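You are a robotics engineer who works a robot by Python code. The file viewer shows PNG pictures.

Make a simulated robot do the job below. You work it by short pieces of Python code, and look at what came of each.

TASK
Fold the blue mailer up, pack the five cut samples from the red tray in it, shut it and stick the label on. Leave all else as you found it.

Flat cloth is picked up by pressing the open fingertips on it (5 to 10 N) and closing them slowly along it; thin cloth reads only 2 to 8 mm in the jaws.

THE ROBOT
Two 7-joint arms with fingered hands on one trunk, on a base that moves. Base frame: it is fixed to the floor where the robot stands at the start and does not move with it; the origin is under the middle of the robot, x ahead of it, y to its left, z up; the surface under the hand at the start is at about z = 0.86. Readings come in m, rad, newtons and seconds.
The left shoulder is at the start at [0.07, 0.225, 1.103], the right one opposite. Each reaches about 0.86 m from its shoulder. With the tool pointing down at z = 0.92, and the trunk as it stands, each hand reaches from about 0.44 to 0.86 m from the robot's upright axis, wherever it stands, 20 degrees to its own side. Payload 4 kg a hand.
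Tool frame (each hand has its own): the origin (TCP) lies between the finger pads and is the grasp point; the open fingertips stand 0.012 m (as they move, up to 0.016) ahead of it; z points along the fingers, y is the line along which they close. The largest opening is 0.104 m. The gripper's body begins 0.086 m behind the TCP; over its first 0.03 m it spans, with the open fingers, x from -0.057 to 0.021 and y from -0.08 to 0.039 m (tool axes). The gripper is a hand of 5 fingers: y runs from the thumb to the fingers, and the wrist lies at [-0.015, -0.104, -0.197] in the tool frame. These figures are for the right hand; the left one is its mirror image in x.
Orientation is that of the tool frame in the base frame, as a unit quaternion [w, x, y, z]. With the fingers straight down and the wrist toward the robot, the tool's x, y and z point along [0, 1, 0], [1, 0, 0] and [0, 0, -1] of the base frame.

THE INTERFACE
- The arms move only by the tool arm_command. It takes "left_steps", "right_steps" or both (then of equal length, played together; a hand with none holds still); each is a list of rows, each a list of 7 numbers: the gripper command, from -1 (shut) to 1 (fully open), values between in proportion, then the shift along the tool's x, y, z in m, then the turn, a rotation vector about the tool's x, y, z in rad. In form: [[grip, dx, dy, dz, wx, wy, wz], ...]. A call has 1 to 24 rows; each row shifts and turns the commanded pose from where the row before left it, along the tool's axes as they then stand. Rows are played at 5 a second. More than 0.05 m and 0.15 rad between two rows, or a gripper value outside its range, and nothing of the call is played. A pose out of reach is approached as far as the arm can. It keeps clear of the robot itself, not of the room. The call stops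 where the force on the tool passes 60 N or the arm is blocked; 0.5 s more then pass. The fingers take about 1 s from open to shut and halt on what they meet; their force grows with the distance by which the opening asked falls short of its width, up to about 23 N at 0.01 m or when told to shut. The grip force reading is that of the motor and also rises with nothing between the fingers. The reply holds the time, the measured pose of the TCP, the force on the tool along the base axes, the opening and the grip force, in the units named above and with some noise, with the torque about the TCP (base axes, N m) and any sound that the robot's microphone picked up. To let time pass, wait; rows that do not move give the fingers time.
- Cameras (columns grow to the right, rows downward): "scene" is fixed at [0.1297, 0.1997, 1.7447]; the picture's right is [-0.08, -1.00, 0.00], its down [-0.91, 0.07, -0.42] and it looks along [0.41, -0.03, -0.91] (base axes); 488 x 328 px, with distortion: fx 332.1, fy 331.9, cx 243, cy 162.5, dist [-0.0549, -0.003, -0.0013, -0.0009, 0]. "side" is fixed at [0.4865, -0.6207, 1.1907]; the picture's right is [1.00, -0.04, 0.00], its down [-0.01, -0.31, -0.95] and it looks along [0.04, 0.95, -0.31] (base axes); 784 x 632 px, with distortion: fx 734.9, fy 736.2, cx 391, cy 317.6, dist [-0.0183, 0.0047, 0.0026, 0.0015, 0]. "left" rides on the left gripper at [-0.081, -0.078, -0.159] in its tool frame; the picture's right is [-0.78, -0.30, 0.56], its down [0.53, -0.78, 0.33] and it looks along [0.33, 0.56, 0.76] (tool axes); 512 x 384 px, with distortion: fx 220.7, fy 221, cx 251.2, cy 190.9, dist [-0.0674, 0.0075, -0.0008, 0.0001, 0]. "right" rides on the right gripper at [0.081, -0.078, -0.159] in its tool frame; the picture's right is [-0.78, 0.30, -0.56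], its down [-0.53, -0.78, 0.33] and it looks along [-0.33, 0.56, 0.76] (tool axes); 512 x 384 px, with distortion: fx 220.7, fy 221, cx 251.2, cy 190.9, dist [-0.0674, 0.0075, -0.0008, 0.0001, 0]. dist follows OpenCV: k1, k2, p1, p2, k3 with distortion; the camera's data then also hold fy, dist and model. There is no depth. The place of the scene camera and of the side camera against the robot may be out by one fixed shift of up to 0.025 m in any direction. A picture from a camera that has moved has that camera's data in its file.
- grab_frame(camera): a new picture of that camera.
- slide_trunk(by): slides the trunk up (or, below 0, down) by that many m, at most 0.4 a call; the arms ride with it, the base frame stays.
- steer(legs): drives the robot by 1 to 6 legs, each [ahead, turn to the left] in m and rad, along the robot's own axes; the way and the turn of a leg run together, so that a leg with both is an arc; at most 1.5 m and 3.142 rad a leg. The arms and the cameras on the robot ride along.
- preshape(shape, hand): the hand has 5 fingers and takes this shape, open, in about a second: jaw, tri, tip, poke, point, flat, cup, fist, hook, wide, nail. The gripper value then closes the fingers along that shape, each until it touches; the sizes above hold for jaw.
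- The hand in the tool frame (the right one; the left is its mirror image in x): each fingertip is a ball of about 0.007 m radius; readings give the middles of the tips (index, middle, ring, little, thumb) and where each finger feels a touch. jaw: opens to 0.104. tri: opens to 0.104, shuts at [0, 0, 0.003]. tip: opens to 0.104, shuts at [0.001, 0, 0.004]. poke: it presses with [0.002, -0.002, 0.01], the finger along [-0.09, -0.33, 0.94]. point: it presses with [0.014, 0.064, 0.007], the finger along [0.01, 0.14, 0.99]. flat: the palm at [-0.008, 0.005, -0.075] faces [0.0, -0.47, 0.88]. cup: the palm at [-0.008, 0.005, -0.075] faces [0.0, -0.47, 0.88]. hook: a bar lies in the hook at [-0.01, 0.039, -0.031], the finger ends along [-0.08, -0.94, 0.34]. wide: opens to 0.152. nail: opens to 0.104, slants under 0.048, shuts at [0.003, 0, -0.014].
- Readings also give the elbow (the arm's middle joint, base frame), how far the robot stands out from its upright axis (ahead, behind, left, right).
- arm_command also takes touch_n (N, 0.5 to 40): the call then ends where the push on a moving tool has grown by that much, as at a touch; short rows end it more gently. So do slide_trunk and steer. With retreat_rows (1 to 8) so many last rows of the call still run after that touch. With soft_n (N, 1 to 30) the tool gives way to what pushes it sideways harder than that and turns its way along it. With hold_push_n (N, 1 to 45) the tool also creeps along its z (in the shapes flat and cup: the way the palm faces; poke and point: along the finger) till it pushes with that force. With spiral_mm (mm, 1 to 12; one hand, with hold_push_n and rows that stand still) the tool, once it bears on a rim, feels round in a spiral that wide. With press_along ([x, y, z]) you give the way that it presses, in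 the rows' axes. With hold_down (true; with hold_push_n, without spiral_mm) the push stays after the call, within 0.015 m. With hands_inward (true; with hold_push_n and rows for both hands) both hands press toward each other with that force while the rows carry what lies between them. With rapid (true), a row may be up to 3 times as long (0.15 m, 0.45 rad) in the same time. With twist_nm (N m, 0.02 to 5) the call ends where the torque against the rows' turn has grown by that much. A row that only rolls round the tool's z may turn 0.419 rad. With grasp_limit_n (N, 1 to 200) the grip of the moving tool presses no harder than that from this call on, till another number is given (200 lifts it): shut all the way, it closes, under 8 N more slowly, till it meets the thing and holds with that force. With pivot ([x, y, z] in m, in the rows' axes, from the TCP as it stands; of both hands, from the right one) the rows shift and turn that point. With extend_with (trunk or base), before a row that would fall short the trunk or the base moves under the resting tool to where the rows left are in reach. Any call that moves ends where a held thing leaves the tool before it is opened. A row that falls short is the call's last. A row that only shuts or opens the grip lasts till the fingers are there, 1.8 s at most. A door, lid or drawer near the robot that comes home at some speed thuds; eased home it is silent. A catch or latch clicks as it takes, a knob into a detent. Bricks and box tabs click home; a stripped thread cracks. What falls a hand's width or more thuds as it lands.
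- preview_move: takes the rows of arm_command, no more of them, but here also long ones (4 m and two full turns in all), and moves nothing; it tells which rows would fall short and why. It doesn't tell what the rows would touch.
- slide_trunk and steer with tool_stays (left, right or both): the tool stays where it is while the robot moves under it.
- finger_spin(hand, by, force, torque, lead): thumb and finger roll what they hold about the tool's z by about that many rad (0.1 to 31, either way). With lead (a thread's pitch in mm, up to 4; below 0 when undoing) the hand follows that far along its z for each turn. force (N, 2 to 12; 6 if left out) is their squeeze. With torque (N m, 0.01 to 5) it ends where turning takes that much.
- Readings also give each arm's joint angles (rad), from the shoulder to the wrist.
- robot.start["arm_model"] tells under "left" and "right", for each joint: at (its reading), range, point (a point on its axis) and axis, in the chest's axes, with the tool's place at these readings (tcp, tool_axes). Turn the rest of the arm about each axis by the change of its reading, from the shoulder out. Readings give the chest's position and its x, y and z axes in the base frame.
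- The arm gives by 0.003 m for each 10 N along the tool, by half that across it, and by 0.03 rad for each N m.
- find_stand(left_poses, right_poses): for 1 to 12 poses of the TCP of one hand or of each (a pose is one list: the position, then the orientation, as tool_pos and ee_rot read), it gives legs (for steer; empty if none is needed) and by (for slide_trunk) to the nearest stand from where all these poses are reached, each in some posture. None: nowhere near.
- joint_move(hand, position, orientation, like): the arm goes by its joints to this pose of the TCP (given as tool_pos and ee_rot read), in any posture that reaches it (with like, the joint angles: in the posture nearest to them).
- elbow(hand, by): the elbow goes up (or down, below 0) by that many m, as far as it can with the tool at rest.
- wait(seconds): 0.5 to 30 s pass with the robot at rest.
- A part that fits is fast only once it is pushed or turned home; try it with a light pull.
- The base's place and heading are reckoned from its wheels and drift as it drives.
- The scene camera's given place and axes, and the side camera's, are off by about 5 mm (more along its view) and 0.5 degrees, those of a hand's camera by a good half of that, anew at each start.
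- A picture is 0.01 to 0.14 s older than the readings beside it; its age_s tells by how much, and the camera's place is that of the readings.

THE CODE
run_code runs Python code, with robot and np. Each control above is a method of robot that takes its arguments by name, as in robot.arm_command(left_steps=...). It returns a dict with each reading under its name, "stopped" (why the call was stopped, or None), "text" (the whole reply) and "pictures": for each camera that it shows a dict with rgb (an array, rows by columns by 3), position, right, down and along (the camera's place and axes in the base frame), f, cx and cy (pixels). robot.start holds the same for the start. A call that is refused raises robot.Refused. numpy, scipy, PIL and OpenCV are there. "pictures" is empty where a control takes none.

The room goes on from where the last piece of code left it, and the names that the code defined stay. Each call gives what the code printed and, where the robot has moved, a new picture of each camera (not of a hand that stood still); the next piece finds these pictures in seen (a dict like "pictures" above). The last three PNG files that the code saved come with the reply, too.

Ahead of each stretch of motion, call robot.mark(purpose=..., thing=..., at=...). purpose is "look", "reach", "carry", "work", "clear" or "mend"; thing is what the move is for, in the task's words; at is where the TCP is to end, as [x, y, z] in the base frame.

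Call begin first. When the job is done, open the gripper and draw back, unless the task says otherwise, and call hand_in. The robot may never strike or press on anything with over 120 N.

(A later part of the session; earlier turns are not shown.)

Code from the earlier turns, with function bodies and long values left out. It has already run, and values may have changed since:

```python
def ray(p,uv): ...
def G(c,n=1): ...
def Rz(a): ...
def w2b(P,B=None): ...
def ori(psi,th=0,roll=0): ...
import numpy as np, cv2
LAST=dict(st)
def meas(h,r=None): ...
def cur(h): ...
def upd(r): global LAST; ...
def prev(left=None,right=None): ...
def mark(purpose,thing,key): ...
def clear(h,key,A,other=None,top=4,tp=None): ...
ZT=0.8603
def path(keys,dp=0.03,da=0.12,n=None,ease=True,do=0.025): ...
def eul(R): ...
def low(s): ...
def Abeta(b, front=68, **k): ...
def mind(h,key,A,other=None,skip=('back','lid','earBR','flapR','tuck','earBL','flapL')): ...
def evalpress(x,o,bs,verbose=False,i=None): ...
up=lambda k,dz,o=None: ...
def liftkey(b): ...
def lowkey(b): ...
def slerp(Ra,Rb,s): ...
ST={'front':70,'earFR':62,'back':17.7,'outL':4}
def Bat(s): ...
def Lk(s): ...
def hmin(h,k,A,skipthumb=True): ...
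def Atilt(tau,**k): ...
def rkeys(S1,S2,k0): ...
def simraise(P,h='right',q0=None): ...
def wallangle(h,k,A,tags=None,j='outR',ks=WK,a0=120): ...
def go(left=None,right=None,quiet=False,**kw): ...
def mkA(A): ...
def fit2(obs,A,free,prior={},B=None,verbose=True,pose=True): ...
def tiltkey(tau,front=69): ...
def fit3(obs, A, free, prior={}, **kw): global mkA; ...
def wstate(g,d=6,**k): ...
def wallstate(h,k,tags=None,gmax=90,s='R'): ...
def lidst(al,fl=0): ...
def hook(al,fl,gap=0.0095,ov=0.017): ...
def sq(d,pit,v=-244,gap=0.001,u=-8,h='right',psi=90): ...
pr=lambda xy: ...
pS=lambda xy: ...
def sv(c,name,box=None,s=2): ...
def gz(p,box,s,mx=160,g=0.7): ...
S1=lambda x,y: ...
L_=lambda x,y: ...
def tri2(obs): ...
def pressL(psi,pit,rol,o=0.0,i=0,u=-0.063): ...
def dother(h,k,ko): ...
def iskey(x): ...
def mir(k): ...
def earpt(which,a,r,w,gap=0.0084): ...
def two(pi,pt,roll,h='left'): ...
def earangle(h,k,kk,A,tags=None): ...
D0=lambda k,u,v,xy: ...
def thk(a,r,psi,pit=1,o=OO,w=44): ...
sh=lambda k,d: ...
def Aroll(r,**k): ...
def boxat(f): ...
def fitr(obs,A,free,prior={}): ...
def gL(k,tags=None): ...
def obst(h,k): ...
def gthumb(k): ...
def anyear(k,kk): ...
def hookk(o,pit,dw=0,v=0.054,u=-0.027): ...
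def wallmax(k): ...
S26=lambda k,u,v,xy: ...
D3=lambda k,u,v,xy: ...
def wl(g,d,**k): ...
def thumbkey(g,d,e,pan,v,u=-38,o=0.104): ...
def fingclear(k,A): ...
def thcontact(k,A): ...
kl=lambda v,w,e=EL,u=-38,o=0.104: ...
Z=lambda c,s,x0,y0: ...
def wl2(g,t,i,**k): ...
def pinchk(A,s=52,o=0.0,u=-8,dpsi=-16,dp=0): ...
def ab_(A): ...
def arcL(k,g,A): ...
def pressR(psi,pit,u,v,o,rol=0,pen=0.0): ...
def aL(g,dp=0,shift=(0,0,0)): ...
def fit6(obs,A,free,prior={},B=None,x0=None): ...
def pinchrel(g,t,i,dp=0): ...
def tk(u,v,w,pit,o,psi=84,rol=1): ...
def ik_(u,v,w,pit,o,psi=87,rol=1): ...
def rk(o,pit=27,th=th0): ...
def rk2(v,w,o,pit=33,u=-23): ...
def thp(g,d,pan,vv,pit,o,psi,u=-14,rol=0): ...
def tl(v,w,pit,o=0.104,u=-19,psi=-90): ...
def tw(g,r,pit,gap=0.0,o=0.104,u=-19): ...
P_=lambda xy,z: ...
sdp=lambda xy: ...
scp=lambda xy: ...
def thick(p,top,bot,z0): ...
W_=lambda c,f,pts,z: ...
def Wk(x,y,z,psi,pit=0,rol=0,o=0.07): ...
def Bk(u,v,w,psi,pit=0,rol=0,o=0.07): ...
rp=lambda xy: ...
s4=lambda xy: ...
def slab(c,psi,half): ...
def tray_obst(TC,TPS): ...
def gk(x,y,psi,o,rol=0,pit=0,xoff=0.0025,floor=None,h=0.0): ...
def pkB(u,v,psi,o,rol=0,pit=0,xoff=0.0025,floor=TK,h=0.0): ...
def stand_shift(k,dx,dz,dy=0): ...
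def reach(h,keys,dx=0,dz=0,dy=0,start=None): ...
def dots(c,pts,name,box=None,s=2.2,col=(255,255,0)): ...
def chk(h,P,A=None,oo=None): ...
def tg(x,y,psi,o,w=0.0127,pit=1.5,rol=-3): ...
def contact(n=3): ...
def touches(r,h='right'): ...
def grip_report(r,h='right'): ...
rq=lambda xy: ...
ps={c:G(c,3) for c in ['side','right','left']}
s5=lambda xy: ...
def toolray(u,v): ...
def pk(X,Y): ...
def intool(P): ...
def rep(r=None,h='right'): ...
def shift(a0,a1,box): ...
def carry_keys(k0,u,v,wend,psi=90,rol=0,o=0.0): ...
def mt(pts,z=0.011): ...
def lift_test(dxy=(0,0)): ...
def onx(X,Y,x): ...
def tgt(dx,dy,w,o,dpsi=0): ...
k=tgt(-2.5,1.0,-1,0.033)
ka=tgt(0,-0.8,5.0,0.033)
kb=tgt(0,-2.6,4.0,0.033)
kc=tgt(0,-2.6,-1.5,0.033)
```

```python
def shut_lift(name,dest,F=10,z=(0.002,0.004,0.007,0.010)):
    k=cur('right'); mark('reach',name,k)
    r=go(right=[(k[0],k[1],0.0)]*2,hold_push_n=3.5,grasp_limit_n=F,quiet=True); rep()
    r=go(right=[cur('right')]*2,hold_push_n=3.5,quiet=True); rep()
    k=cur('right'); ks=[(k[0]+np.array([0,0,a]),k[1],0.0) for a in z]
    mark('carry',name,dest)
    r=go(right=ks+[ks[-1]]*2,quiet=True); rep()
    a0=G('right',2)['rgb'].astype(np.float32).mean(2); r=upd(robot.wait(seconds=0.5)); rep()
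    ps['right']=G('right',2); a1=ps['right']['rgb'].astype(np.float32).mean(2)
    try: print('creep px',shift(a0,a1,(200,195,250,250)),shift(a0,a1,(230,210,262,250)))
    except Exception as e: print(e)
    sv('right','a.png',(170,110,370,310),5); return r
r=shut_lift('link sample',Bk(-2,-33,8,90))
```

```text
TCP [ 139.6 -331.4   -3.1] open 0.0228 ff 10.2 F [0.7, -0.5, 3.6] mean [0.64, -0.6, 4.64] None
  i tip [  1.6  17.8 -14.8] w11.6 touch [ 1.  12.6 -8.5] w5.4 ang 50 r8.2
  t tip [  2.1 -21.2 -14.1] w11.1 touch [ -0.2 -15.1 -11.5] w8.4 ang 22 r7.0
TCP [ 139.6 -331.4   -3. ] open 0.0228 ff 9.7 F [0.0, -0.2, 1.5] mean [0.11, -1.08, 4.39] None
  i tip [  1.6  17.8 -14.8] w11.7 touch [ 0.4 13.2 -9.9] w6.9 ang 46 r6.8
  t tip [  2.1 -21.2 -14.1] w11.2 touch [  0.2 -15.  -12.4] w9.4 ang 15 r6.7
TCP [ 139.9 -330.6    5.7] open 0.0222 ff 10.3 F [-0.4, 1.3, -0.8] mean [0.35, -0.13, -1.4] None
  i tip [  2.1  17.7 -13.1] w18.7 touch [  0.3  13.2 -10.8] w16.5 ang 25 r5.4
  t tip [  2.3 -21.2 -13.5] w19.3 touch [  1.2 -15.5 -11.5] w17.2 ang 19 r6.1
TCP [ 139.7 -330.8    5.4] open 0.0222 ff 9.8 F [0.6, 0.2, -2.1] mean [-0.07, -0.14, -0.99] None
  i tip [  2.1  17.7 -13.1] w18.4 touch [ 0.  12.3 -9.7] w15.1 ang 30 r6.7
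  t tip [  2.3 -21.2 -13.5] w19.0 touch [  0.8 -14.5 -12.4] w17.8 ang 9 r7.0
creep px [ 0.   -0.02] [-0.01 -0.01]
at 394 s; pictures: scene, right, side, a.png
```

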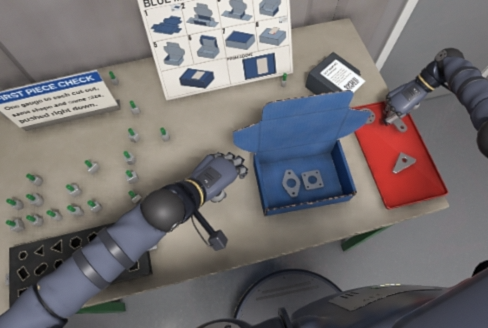

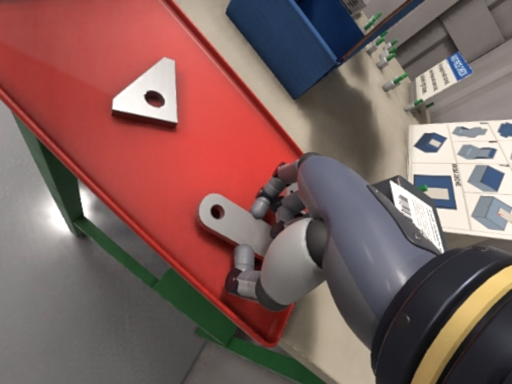

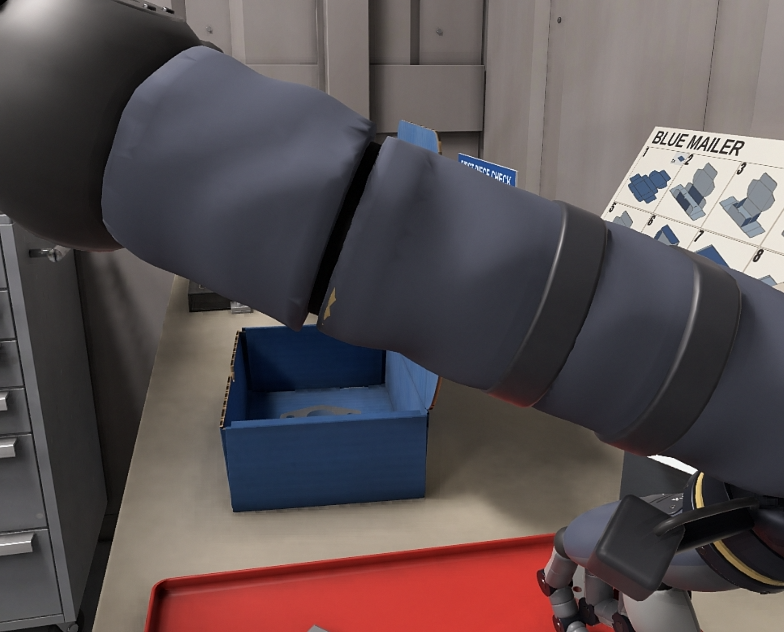

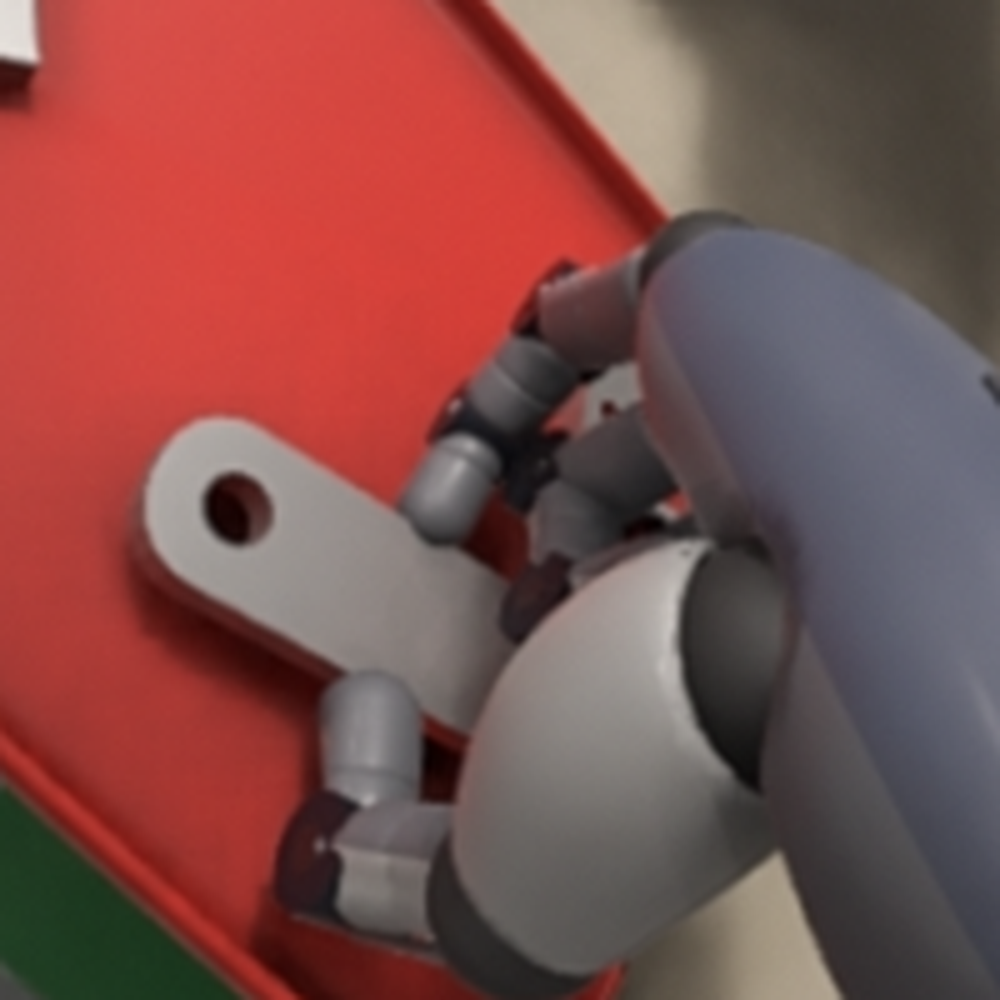

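```python
k0=cur('right')
keys=[k0,(k0[0]+[-0.003,0.002,0.028],k0[1],0.0),Bk(80,-305,74,103,0,0,0.0),Bk(6,-222,100,96,0,0,0.0),Bk(-6,-130,108,91,0,0,0.0),Bk(-4,-54,100,90,0,0,0.0),Bk(-2,-34,62,90,0,0,0.0),Bk(-2,-36,7,90,0,0,0.0)]
P=path(keys,dp=0.027); print(len(P),chk('right',P,oo=0.08))
mark('carry','link sample',keys[-1])
r=go(right=P,quiet=True); rep()
ps['right']=G('right',2); sv('right','a.png',(170,110,370,310),5)
# triangle geometry
V=np.array([[0.4988,-0.2825],[0.4413,-0.2415],[0.4361,-0.2502],[0.4637,-0.316],[0.4722,-0.3215]])
def cen(V,hole,rh):
    x,y=V.T; cr=x*np.roll(y,-1)-np.roll(x,-1)*y; A=cr.sum()/2; c=np.array([((x+np.roll(x,-1))*cr).sum(),((y+np.roll(y,-1))*cr).sum()])/(6*A); A=abs(A); a=np.pi*rh**2
    return (c*A-np.array(hole)*a)/(A-a)
ct=cen(V,(0.4735,-0.2865),0.007); print(ct)
```

```text
20 min 13 mm inR at row 15/20
TCP [ -1.9 -34.3   7.3] open 0.0217 ff 10.0 F [0.1, -0.3, -0.3] mean None None
  i tip [  2.1  17.7 -13.1] w20.3 touch [-0.5 13.  -9.5] w16.7 ang 34 r6.5
  t tip [  2.4 -19.6 -13.4] w20.8 touch [  0.8 -14.9 -10.2] w17.6 ang 33 r5.9
[ 0.4658 -0.2811]
at 399 s; pictures: scene, right, side, a.png
```

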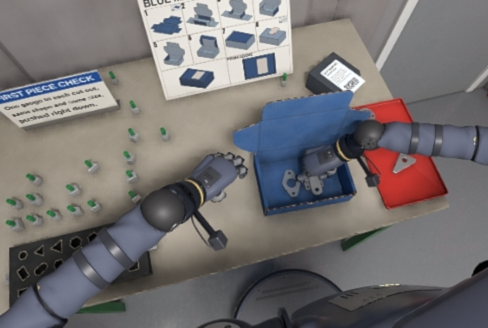

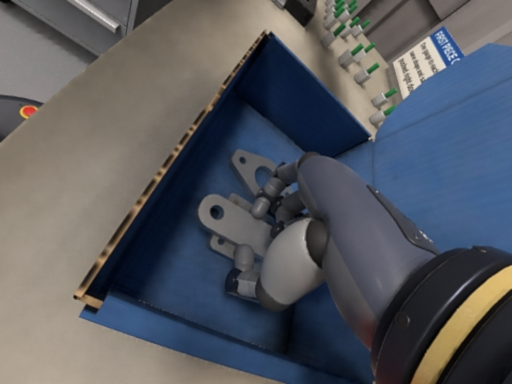

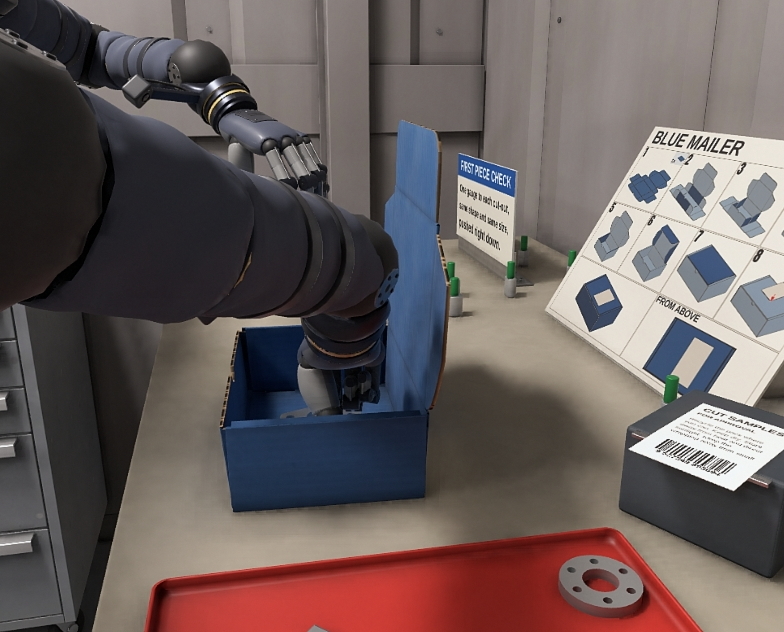

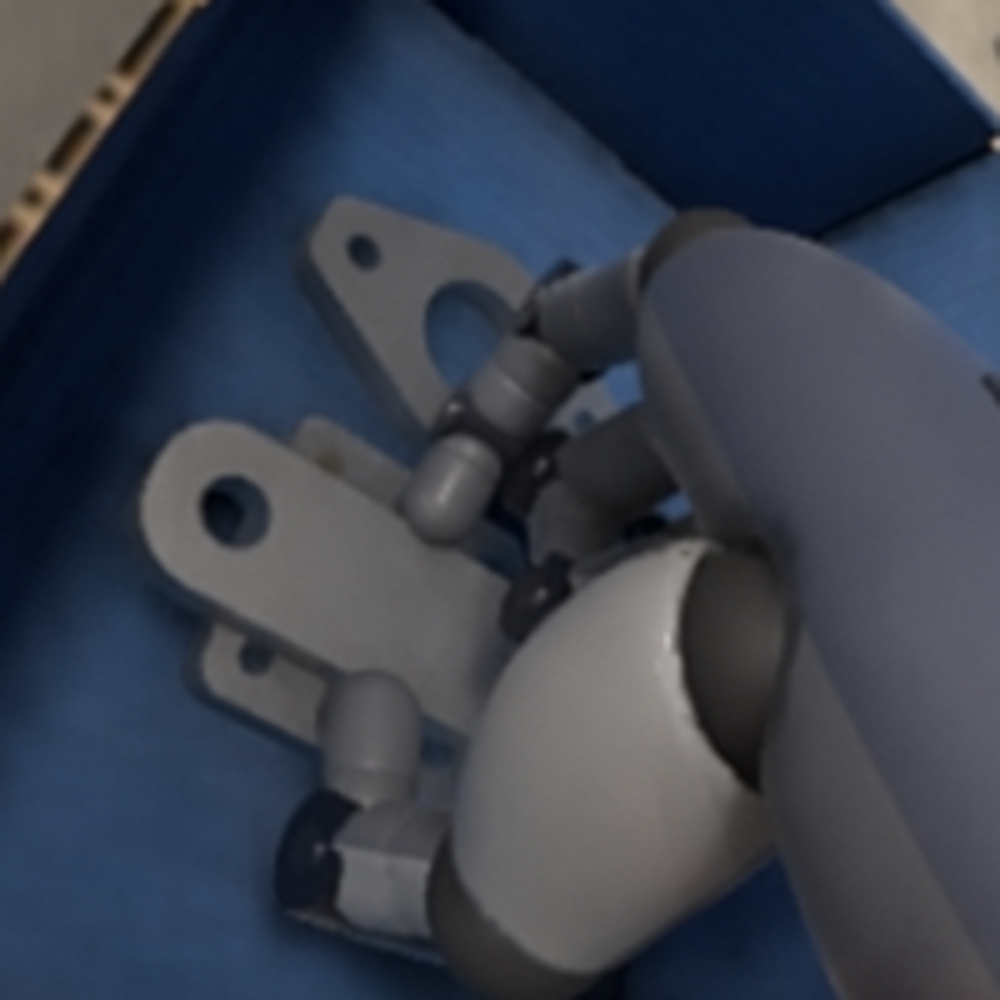

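```python
hd=np.radians(39.8); yv=np.array([np.cos(hd),np.sin(hd)]); xv=np.array([-np.sin(hd),np.cos(hd)])
c_=ct+0.0013*yv-0.002*xv
kh=Wk(c_[0],c_[1],ZT+0.014,39.8,0,0,0.044)
Prel=[Bk(-2,-35,6,90,0,0,0.0),Bk(-2,-35,6.5,90,0,0,0.040),Bk(-2,-35,10,90,0,0,0.040)]
Pb=path([Prel[-1],Bk(-2,-32,62,90,0,0,0.040),Bk(-8,-54,100,88,0,0,0.044),Bk(-22,-135,108,74,0,0,0.044),Bk(-22,-232,96,54,0,0,0.044),(kh[0]+[-0.004,0.008,0.036],ori(37),0.044),kh],dp=0.034)
print(len(Pb),np.round(kh[0]*1e3))
for k in Pb: print(np.round(k[0]*1e3),clear('right',(k[0],k[1],0.08),ST,other=cur('left'),top=3))
prev(right=Prel+Pb)
```

```text
13 [   1. -307.   14.]
[ -2. -33.  27.] base/middle3 11 table/middle3 13 inR/thumb2 19
[ -2. -32.  61.] inR/thumb2 20 inR/thumb3 21 topR/thumb2 21
[ -5. -44.  92.] inR/thumb3 14 topR/thumb3 14 outR/thumb3 20
[-13. -74. 104.] topR/thumb3 18 outR/thumb3 19 inR/thumb3 20
[ -19. -107.  107.] outR/thumb3 37 topR/thumb3 38 lid/little1 39
[ -22. -141.  108.] topR/middle3 22 inR/middle3 23 outR/middle3 27
[ -22. -175.  106.] topR/index3 18 outR/index3 19 inR/index3 21
[ -22. -207.  101.] flapR/little2 34 flapR/little3 35 outR/index3 40
[ -22. -238.   94.] flapR/ring1 54 flapR/little3 59 tray/middle3 68
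[ -16. -267.   81.] tray/index3 58 table/middle3 68 flapR/middle1 69
[  -6. -292.   61.] table/middle3 48 tray/index3 56 flapR/middle1 95
[  -1. -305.   31.] table/middle3 17 tray/thumb3 51 flapR/index1 114
[   1. -307.   14.] table/middle3 0 tray/thumb3 49 flapR/index1 121
every row is in reach
right fingertips at the last pose, as now bent (base frame): [[0.48, -0.269, 0.887], [0.471, -0.29, 0.933], [0.48, -0.303, 0.94], [0.487, -0.313, 0.945], [0.45, -0.293, 0.888]]
at 399 s; pictures: scene, side
```

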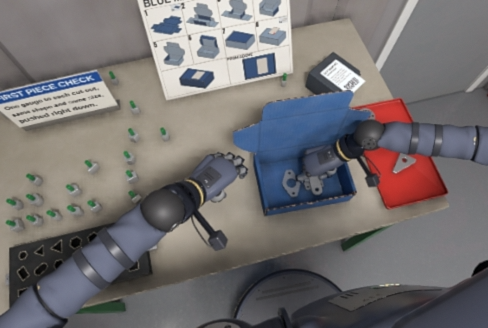

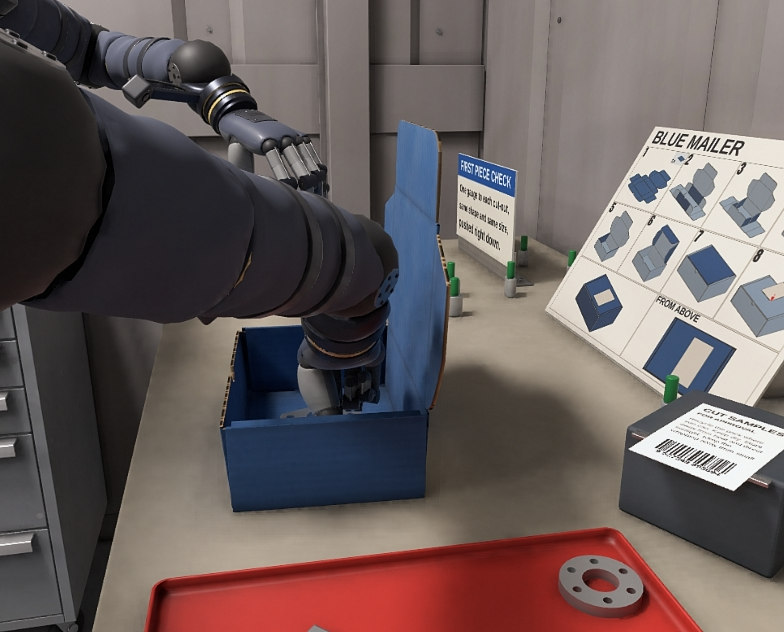

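```python
mark('clear','link sample',Prel[-1])
r=go(right=Prel,quiet=True); rep()
mark('reach','triangle sample',kh)
r=go(right=Pb,quiet=True); rep()
for c in ('right','side','scene'): ps[c]=G(c,3)
sv('right','a.png',(170,110,370,310),5)
sv('scene','c.png',(230,90,460,230),5)
```

```text
TCP [ -3.  -34.3   9.2] open 0.0414 ff 0.1 F [1.5, 0.5, -0.9] mean None None
  i tip [  1.1  27.9 -14.2] w23.3
  t tip [  1.3 -28.3 -15.1] w24.4
TCP [  -1.1 -305.6   13.2] open 0.0446 ff 0.0 F [-0.5, -0.7, -0.4] mean None None
  i tip [  0.8  29.6 -14.6] w27.8
  t tip [  1.3 -30.5 -14.5] w27.7
at 404 s; pictures: scene, right, side, a.png, c.png
```

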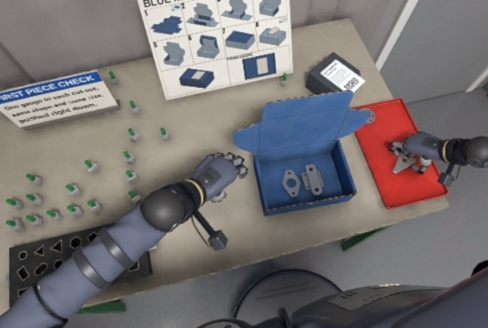

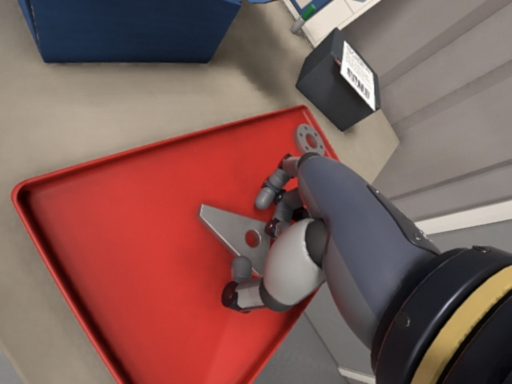

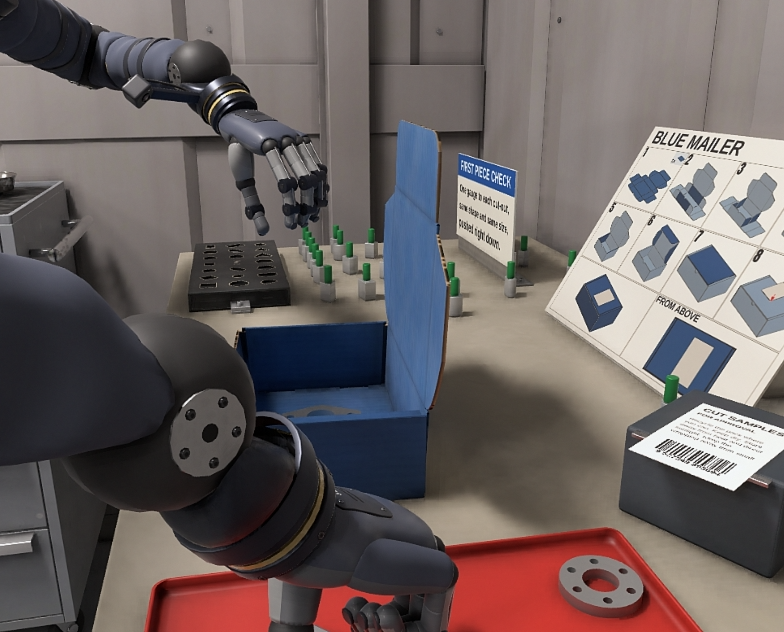

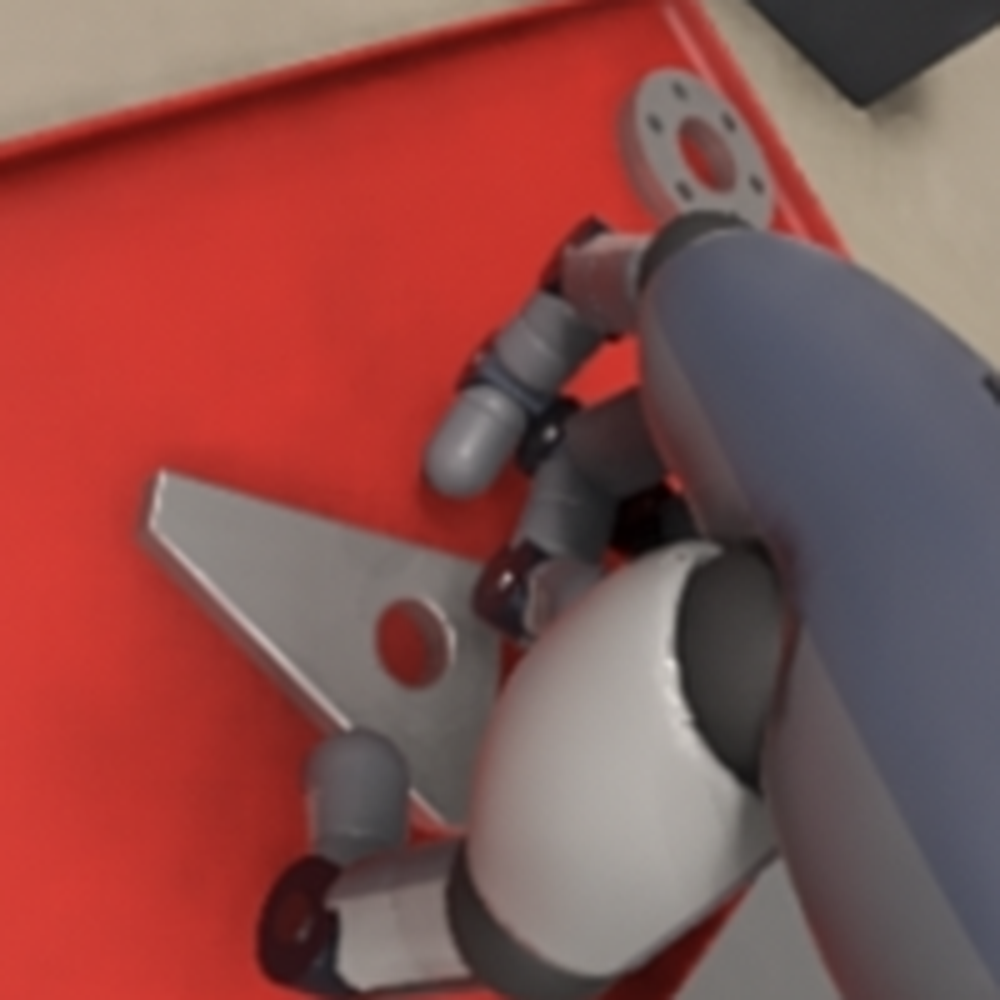

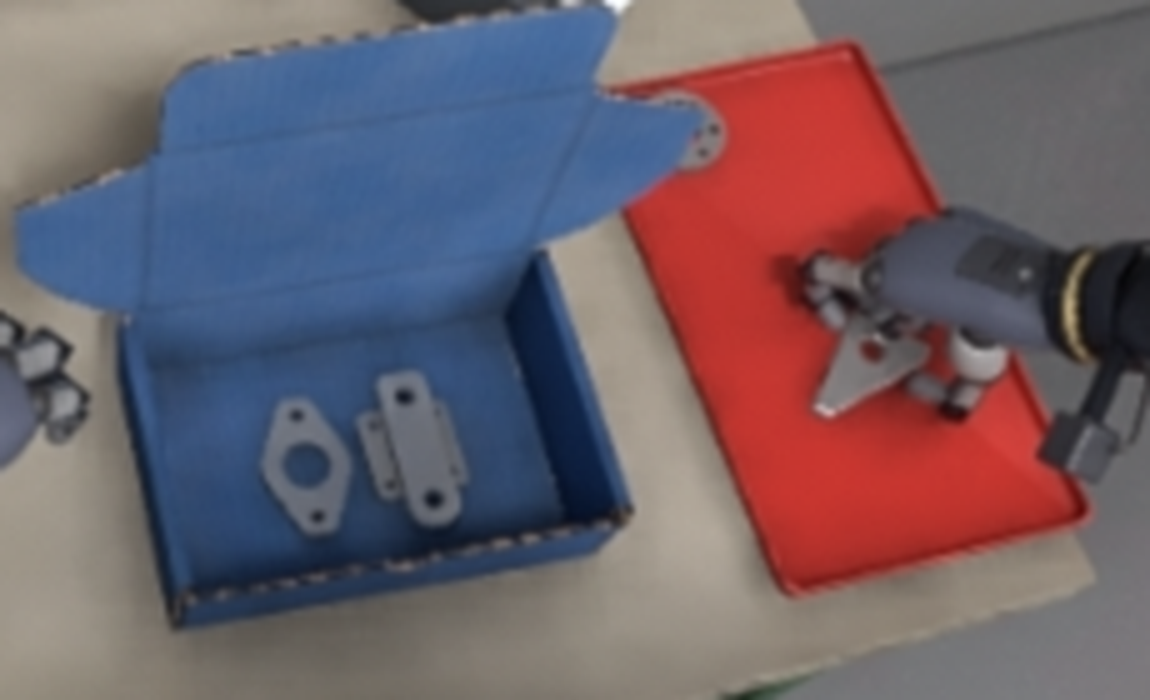

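```python
T,W=mt([(163,470),(151,527),(478,563),(350,728),(443,822),(416,643)]); print(np.round(T,1))
for a,b in ((0,2),(1,4)):
    d=T[a]-T[b]; print('ang',np.degrees(np.arctan2(d[1],d[0])),'y at x=2:',T[b][1]+(2-T[b][0])*d[1]/d[0])
T,W=mt([(707,154),(680,92),(655,122),(729,121),(684,191),(757,186)]); print(np.round(W,4))
```

```text
[[ 45.2   6.4   2.4]
 [ 42.8  -3.2   2.4]
 [-16.4  23.7   2.1]
 [ -2.1 -16.5   2.2]
 [-24.6 -23.3   2.1]
 [ -9.    2.9   2.2]]
ang -15.659809810505086 y at x=2: 18.511499451578672
ang 16.54477807639742 y at x=2: -15.365318275801322
[[ 0.6316 -0.2064  0.8713]
 [ 0.6336 -0.1869  0.8713]
 [ 0.6153 -0.1947  0.8713]
 [ 0.6504 -0.1978  0.8713]
 [ 0.613  -0.2154  0.8713]
 [ 0.648  -0.2188  0.8713]]
at 404 s; pictures: none, as the robot has not moved
```

```python
k=tgt(-1.4,1.7,-2.0,0.044,0.4)
mark('reach','triangle sample',k)
r=go(right=[up(k,0.009),up(k,0.003),k],quiet=True); rep()
r=go(right=[cur('right')]*2,hold_push_n=3.5,quiet=True); rep()
if LAST['right_tool_pos'][2]-ZT<0.001:
    r=shut_lift('triangle sample',Bk(0,26,6,90),F=9)
```

```text
TCP [   1.2 -305.3   -2.1] open 0.0446 ff 0.0 F [-0.6, -0.1, -0.2] mean None None
  i tip [  0.8  29.6 -14.6] w12.5
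  t tip [  1.3 -30.5 -14.5] w12.4
TCP [   1.1 -305.1   -4.4] open 0.0446 ff 0.2 F [-1.1, -1.3, 5.1] mean [-0.04, -0.45, 2.29] None
  i tip [  0.8  29.6 -14.6] w10.2 touch [ 5.2 25.5 -7.8] w3.4 ang 48 r9.1
  t tip [  1.3 -30.5 -14.5] w10.1 touch [ -2.4 -24.   -7.9] w3.5 ang 42 r10.0
TCP [   1.  -305.    -4.7] open 0.0346 ff 7.8 F [1.2, 0.6, 2.5] mean [0.52, 0.38, 2.88] None
  i tip [  1.7  21.1 -13.9] w9.2 touch [ 5.2 16.3 -8.1] w3.4 ang 44 r8.3
  t tip [  1.6 -28.2 -15.5] w10.8 touch [ -0.1 -25.6  -6.3] w1.6 ang 71 r9.7
TCP [  -0.2 -305.1   -4. ] open 0.0309 ff 9.3 F [-0.7, 0.0, 4.2] mean [-0.44, -1.09, 3.68] None
  i tip [  2.9  22.1 -14.2] w10.2 touch [-0.1 16.9 -8.8] w4.8 ang 42 r8.1
  t tip [  2.2 -23.1 -14.3] w10.3 touch [ -0.2 -18.5  -9. ] w5.0 ang 46 r7.4
TCP [   1.7 -305.8    4.8] open 0.019 ff 6.0 F [0.0, 0.7, -0.2] mean [-0.57, 0.48, 0.39] stopped in row 6 (right hand): the held thing left the tool; the commanded pose is now the measured one
  i tip [  3.2  13.4 -15.4] w20.2
  t tip [  1.9 -18.  -15.8] w20.6
TCP [   1.8 -305.5    5. ] open 0.0046 ff 0.0 F [0.4, -0.2, 0.8] mean [0.01, -0.04, 0.06] None
  i tip [  4.    6.5 -13.7] w18.7 touch [ 6.9 11.3 -6.4] w11.4 ang 52 r9.2
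  t tip [  3.4 -11.5 -15.6] w20.6
creep px [-0.38  0.24] [-0.24  0.59]
at 409 s; pictures: scene, right, side, a.png
```

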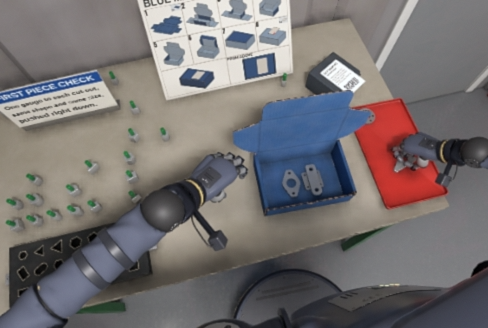

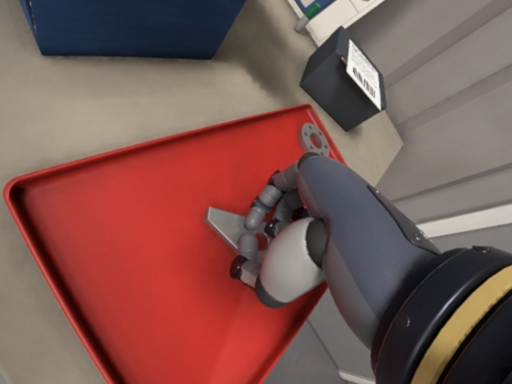

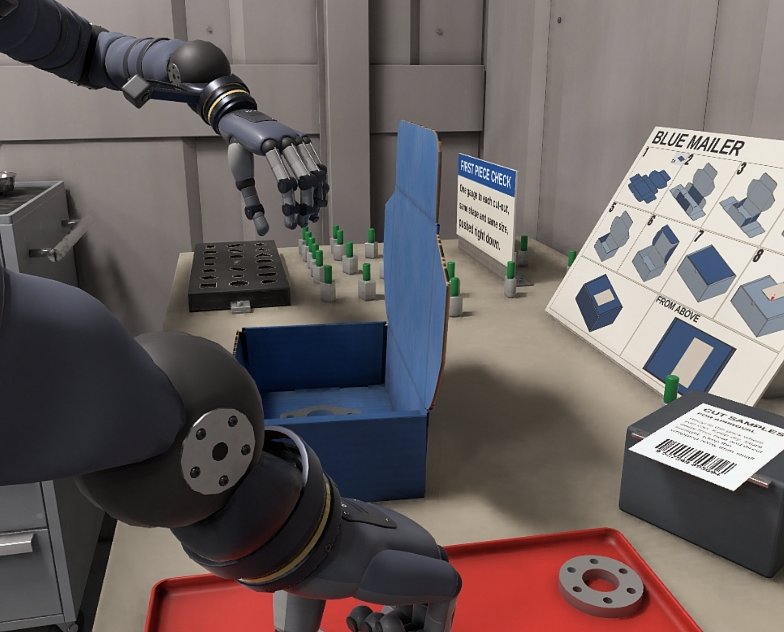

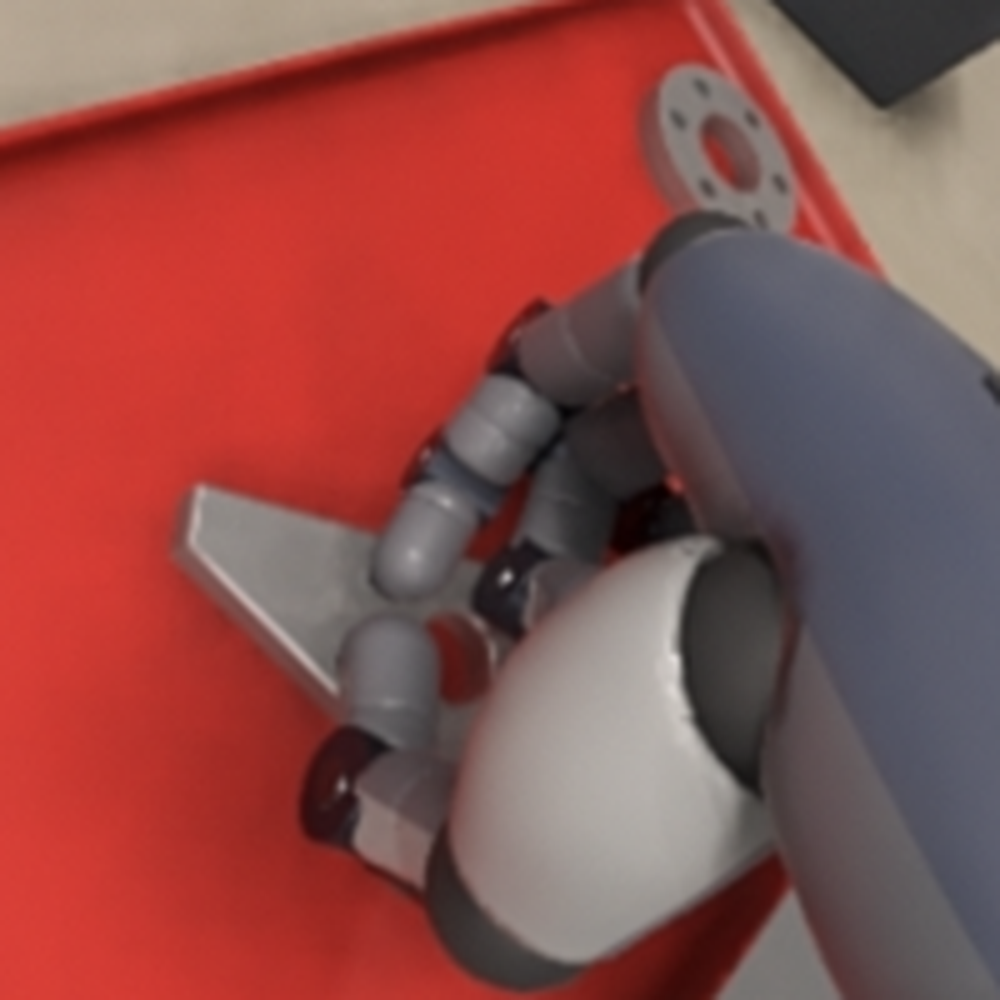

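```python
T,W=mt([(200,486),(190,543),(365,531),(470,561),(335,693),(460,658)]); print(np.round(T,1)); print(np.round(W,4))
sv('right','b.png',(190,190,290,290),10)
ps['scene']=G('scene',4); sv('scene','c.png',(380,135,440,190),16)
```

```text
[[ 40.7   2.9  -5.9]
 [ 38.3  -6.1  -5.9]
 [ 11.8  11.6  -6. ]
 [ -9.3  17.6  -6. ]
 [  7.  -15.8  -6. ]
 [-13.    0.3  -6. ]]
[[ 0.4446 -0.2469  0.8713]
 [ 0.4393 -0.2546  0.8713]
 [ 0.47   -0.2633  0.8713]
 [ 0.4883 -0.2755  0.8713]
 [ 0.4522 -0.2847  0.8713]
 [ 0.4775 -0.2895  0.8713]]
at 409 s; pictures: b.png, c.png
```

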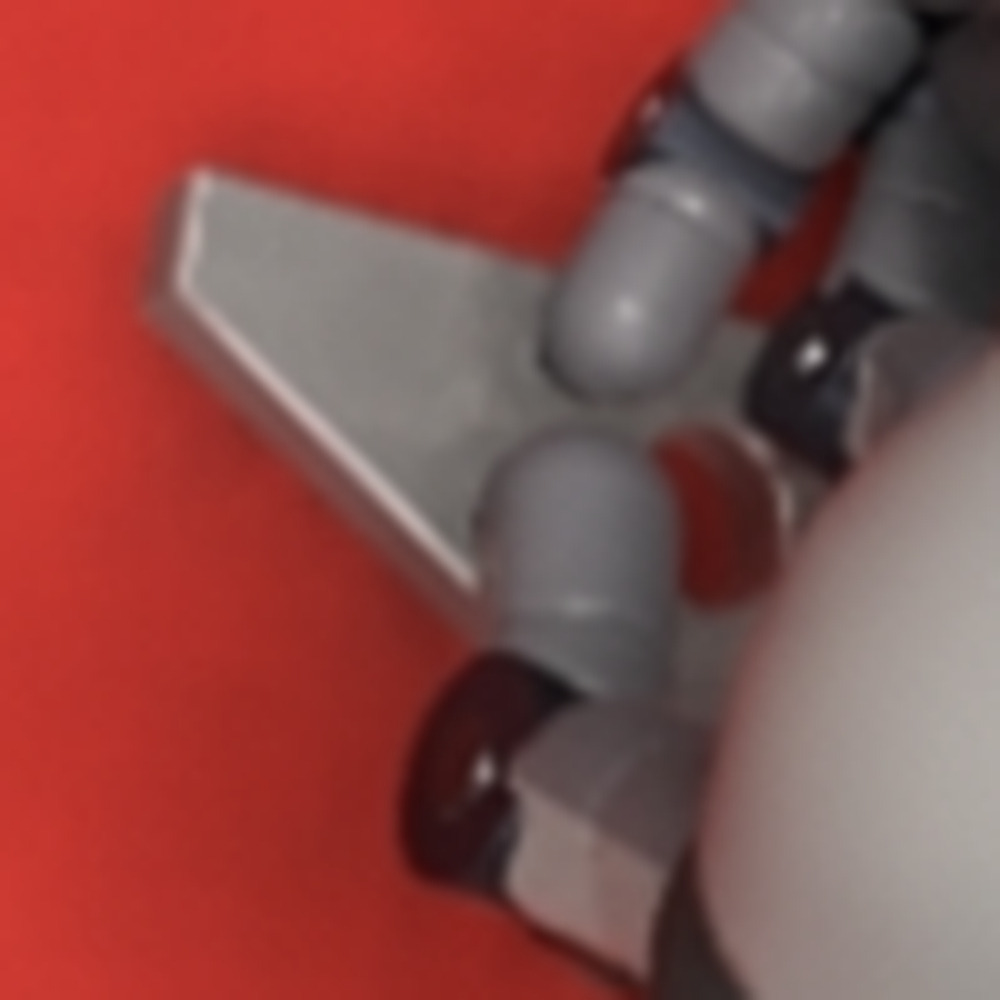

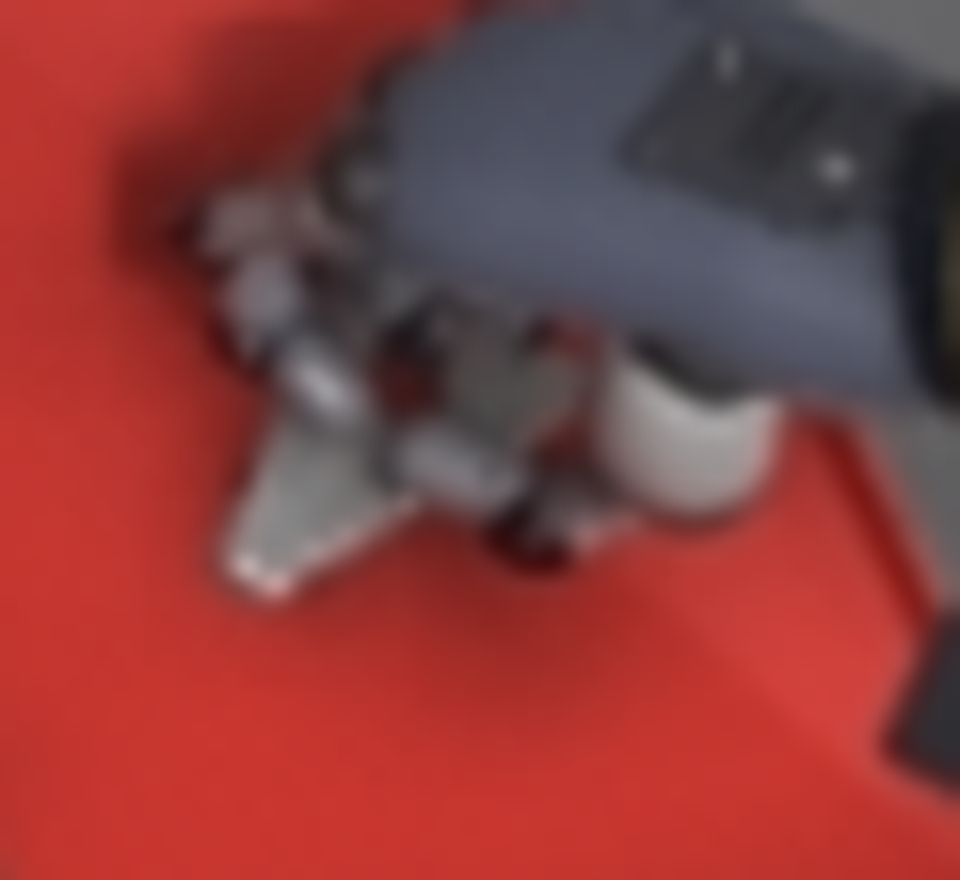

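```python
sh_=np.array([np.cos(np.radians(146.8)),np.sin(np.radians(146.8))]); th_=np.array([-sh_[1],sh_[0]])
C_=np.array([0.4446,-0.2469])-0.0703*sh_
hd=np.radians(61.5); yv=np.array([np.cos(hd),np.sin(hd)]); xv=np.array([-np.sin(hd),np.cos(hd)])
Bm=C_+0.0055*sh_+0.0472*th_; c_=Bm+0.0237*yv-0.002*xv; print(C_,Bm,c_)
kh=Wk(c_[0],c_[1],ZT+0.009,61.5,0,0,0.0485)
k0=cur('right')
P=path([k0,(k0[0]*0.7+kh[0]*0.3+[0,0,0.006],ori(eul(k0[1])[0]+5) if False else k0[1],0.03),kh],n=5)
mark('mend','triangle sample',kh)
r=go(right=P,quiet=True); rep()
ps['right']=G('right',3); sv('right','a.png',(170,110,370,310),5)
```

```text
[ 0.5034 -0.2854] [ 0.473  -0.3219] [ 0.486 -0.302]
TCP [  17.  -327.5   10.1] open 0.0488 ff 0.1 F [0.3, 0.7, -0.5] mean None None
  i tip [  1.5  30.5 -13.1] w23.0
  t tip [  0.9 -32.  -14. ] w24.3
at 411 s; pictures: scene, right, side, a.png
```

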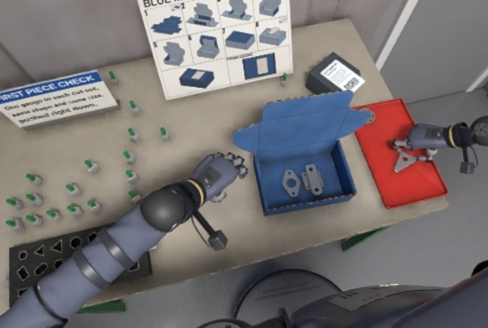

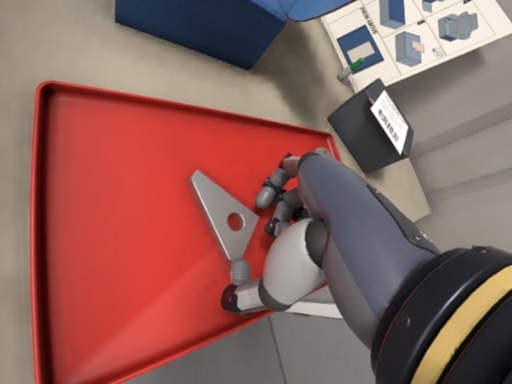

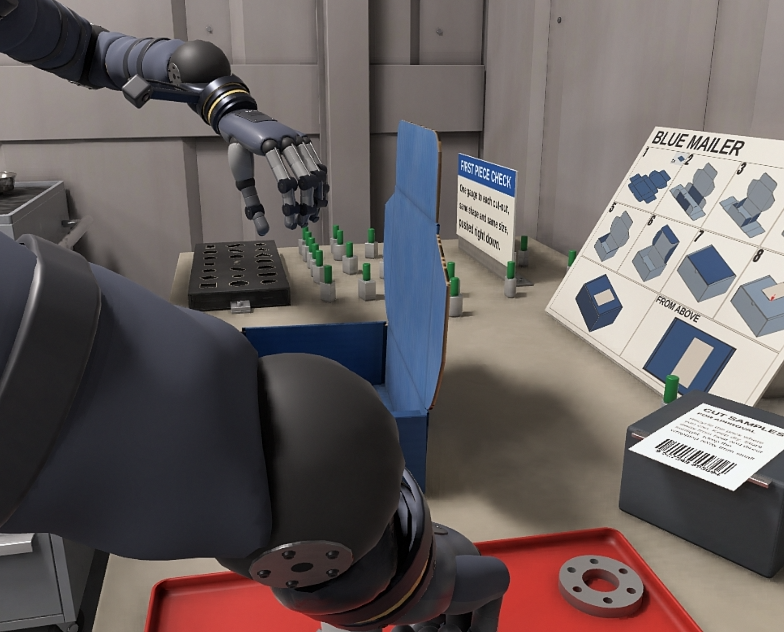

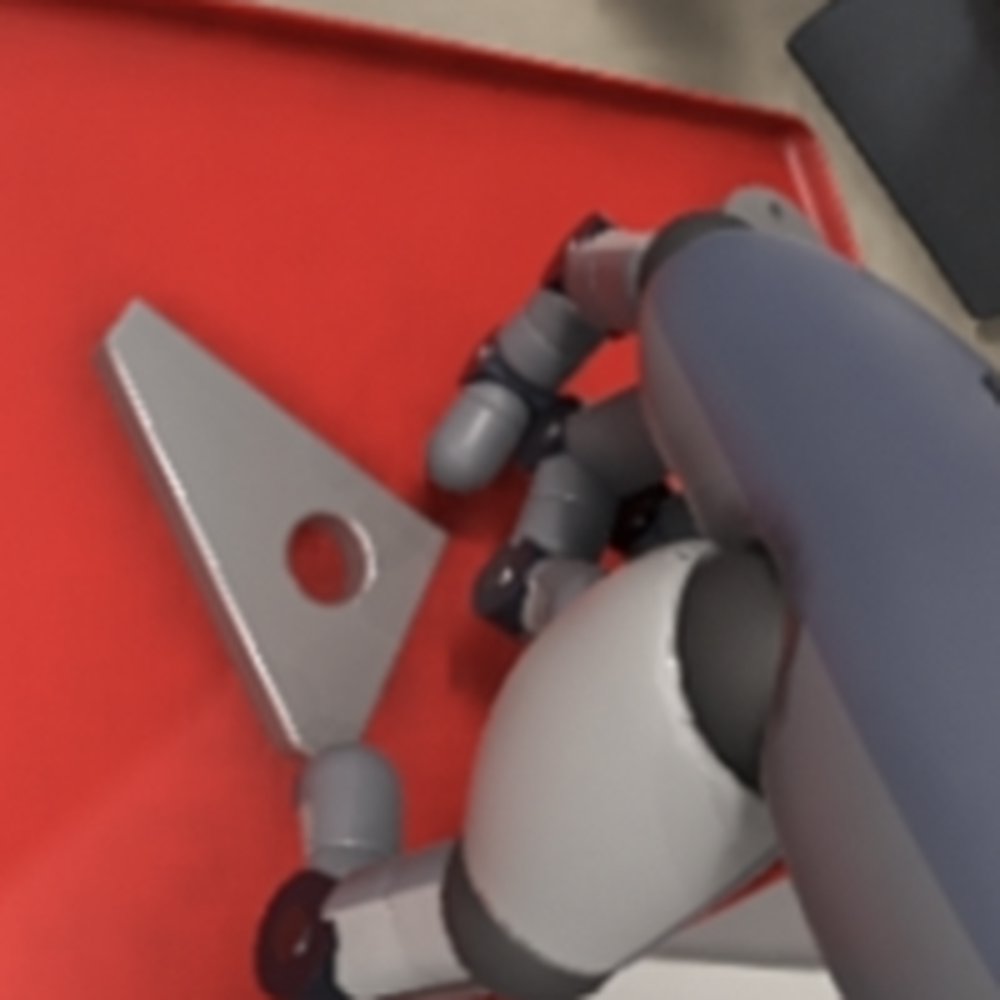

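```python
T,W=mt([(136,299),(105,342),(446,537),(300,752),(360,737),(331,558)]); print(np.round(T,1))
```

```text
[[ 61.8  26.9  -1. ]
 [ 62.6  16.9  -1. ]
 [ -6.9  20.7  -1. ]
 [  5.8 -26.3  -0.7]
 [ -3.3 -19.6  -0.8]
 [ 12.7   5.1  -0.9]]
at 411 s; pictures: none, as the robot has not moved
```

```python
k=tgt(0,-3.2,-2.5,0.0485)
mark('reach','triangle sample',k)
r=go(right=[up(k,0.009),up(k,0.003),k],quiet=True); rep()
r=go(right=[cur('right')]*2,hold_push_n=3.5,quiet=True); rep()
ps['right']=G('right',2); sv('right','b.png',(170,110,370,310),5)
if LAST['right_tool_pos'][2]-ZT<0.000:
    k=cur('right')
    r=go(right=[(k[0],k[1],0.0)]*2,hold_push_n=3.5,grasp_limit_n=18,quiet=True); rep()
    r=go(right=[cur('right')]*2,hold_push_n=3.5,quiet=True); rep()
    ps['right']=G('right',2); sv('right','a.png',(170,110,370,310),5)
```

```text
TCP [  15.5 -328.9   -1.4] open 0.0486 ff 0.0 F [-0.5, -0.5, 1.0] mean None None
  i tip [  1.6  30.8 -14.4] w12.7 touch [ 5.2 27.1 -7.6] w6.0 ang 52 r8.5
  t tip [  0.9 -32.  -14. ] w12.9 touch [ -2.4 -25.7  -7.4] w6.2 ang 43 r9.7
TCP [  15.5 -328.9   -1.9] open 0.0487 ff 0.0 F [-1.2, -0.8, 3.5] mean [0.2, -0.15, 3.1] None
  i tip [  1.6  30.8 -14.4] w12.3 touch [ 4.9 28.3 -5.7] w3.6 ang 64 r9.6
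  t tip [  0.9 -32.  -14. ] w12.3 touch [ -3.2 -26.5  -6.1] w4.4 ang 49 r10.5
TCP [  16.5 -330.2   -3.9] open 0.0428 ff 17.9 F [-0.8, 0.4, 2.3] mean [0.06, 0.06, 2.85] None
  i tip [  0.5  28.7 -14.1] w10.0 touch [  0.7  23.2 -12.9] w8.8 ang 12 r5.6
  t tip [  1.4 -28.9 -15. ] w11.3 touch [ -1.2 -23.8 -10.8] w7.1 ang 37 r7.1
TCP [  16.4 -330.3   -3.9] open 0.0427 ff 17.8 F [-0.2, -0.7, 3.0] mean [-0.15, -0.68, 2.91] None
  i tip [  0.5  28.7 -14.1] w10.0 touch [ -0.1  25.2 -11.4] w7.3 ang 37 r4.5
  t tip [  1.  -29.3 -14.1] w10.4 touch [ -0.7 -24.2 -10. ] w6.3 ang 38 r6.8
at 414 s; pictures: scene, right, side, b.png, a.png
```

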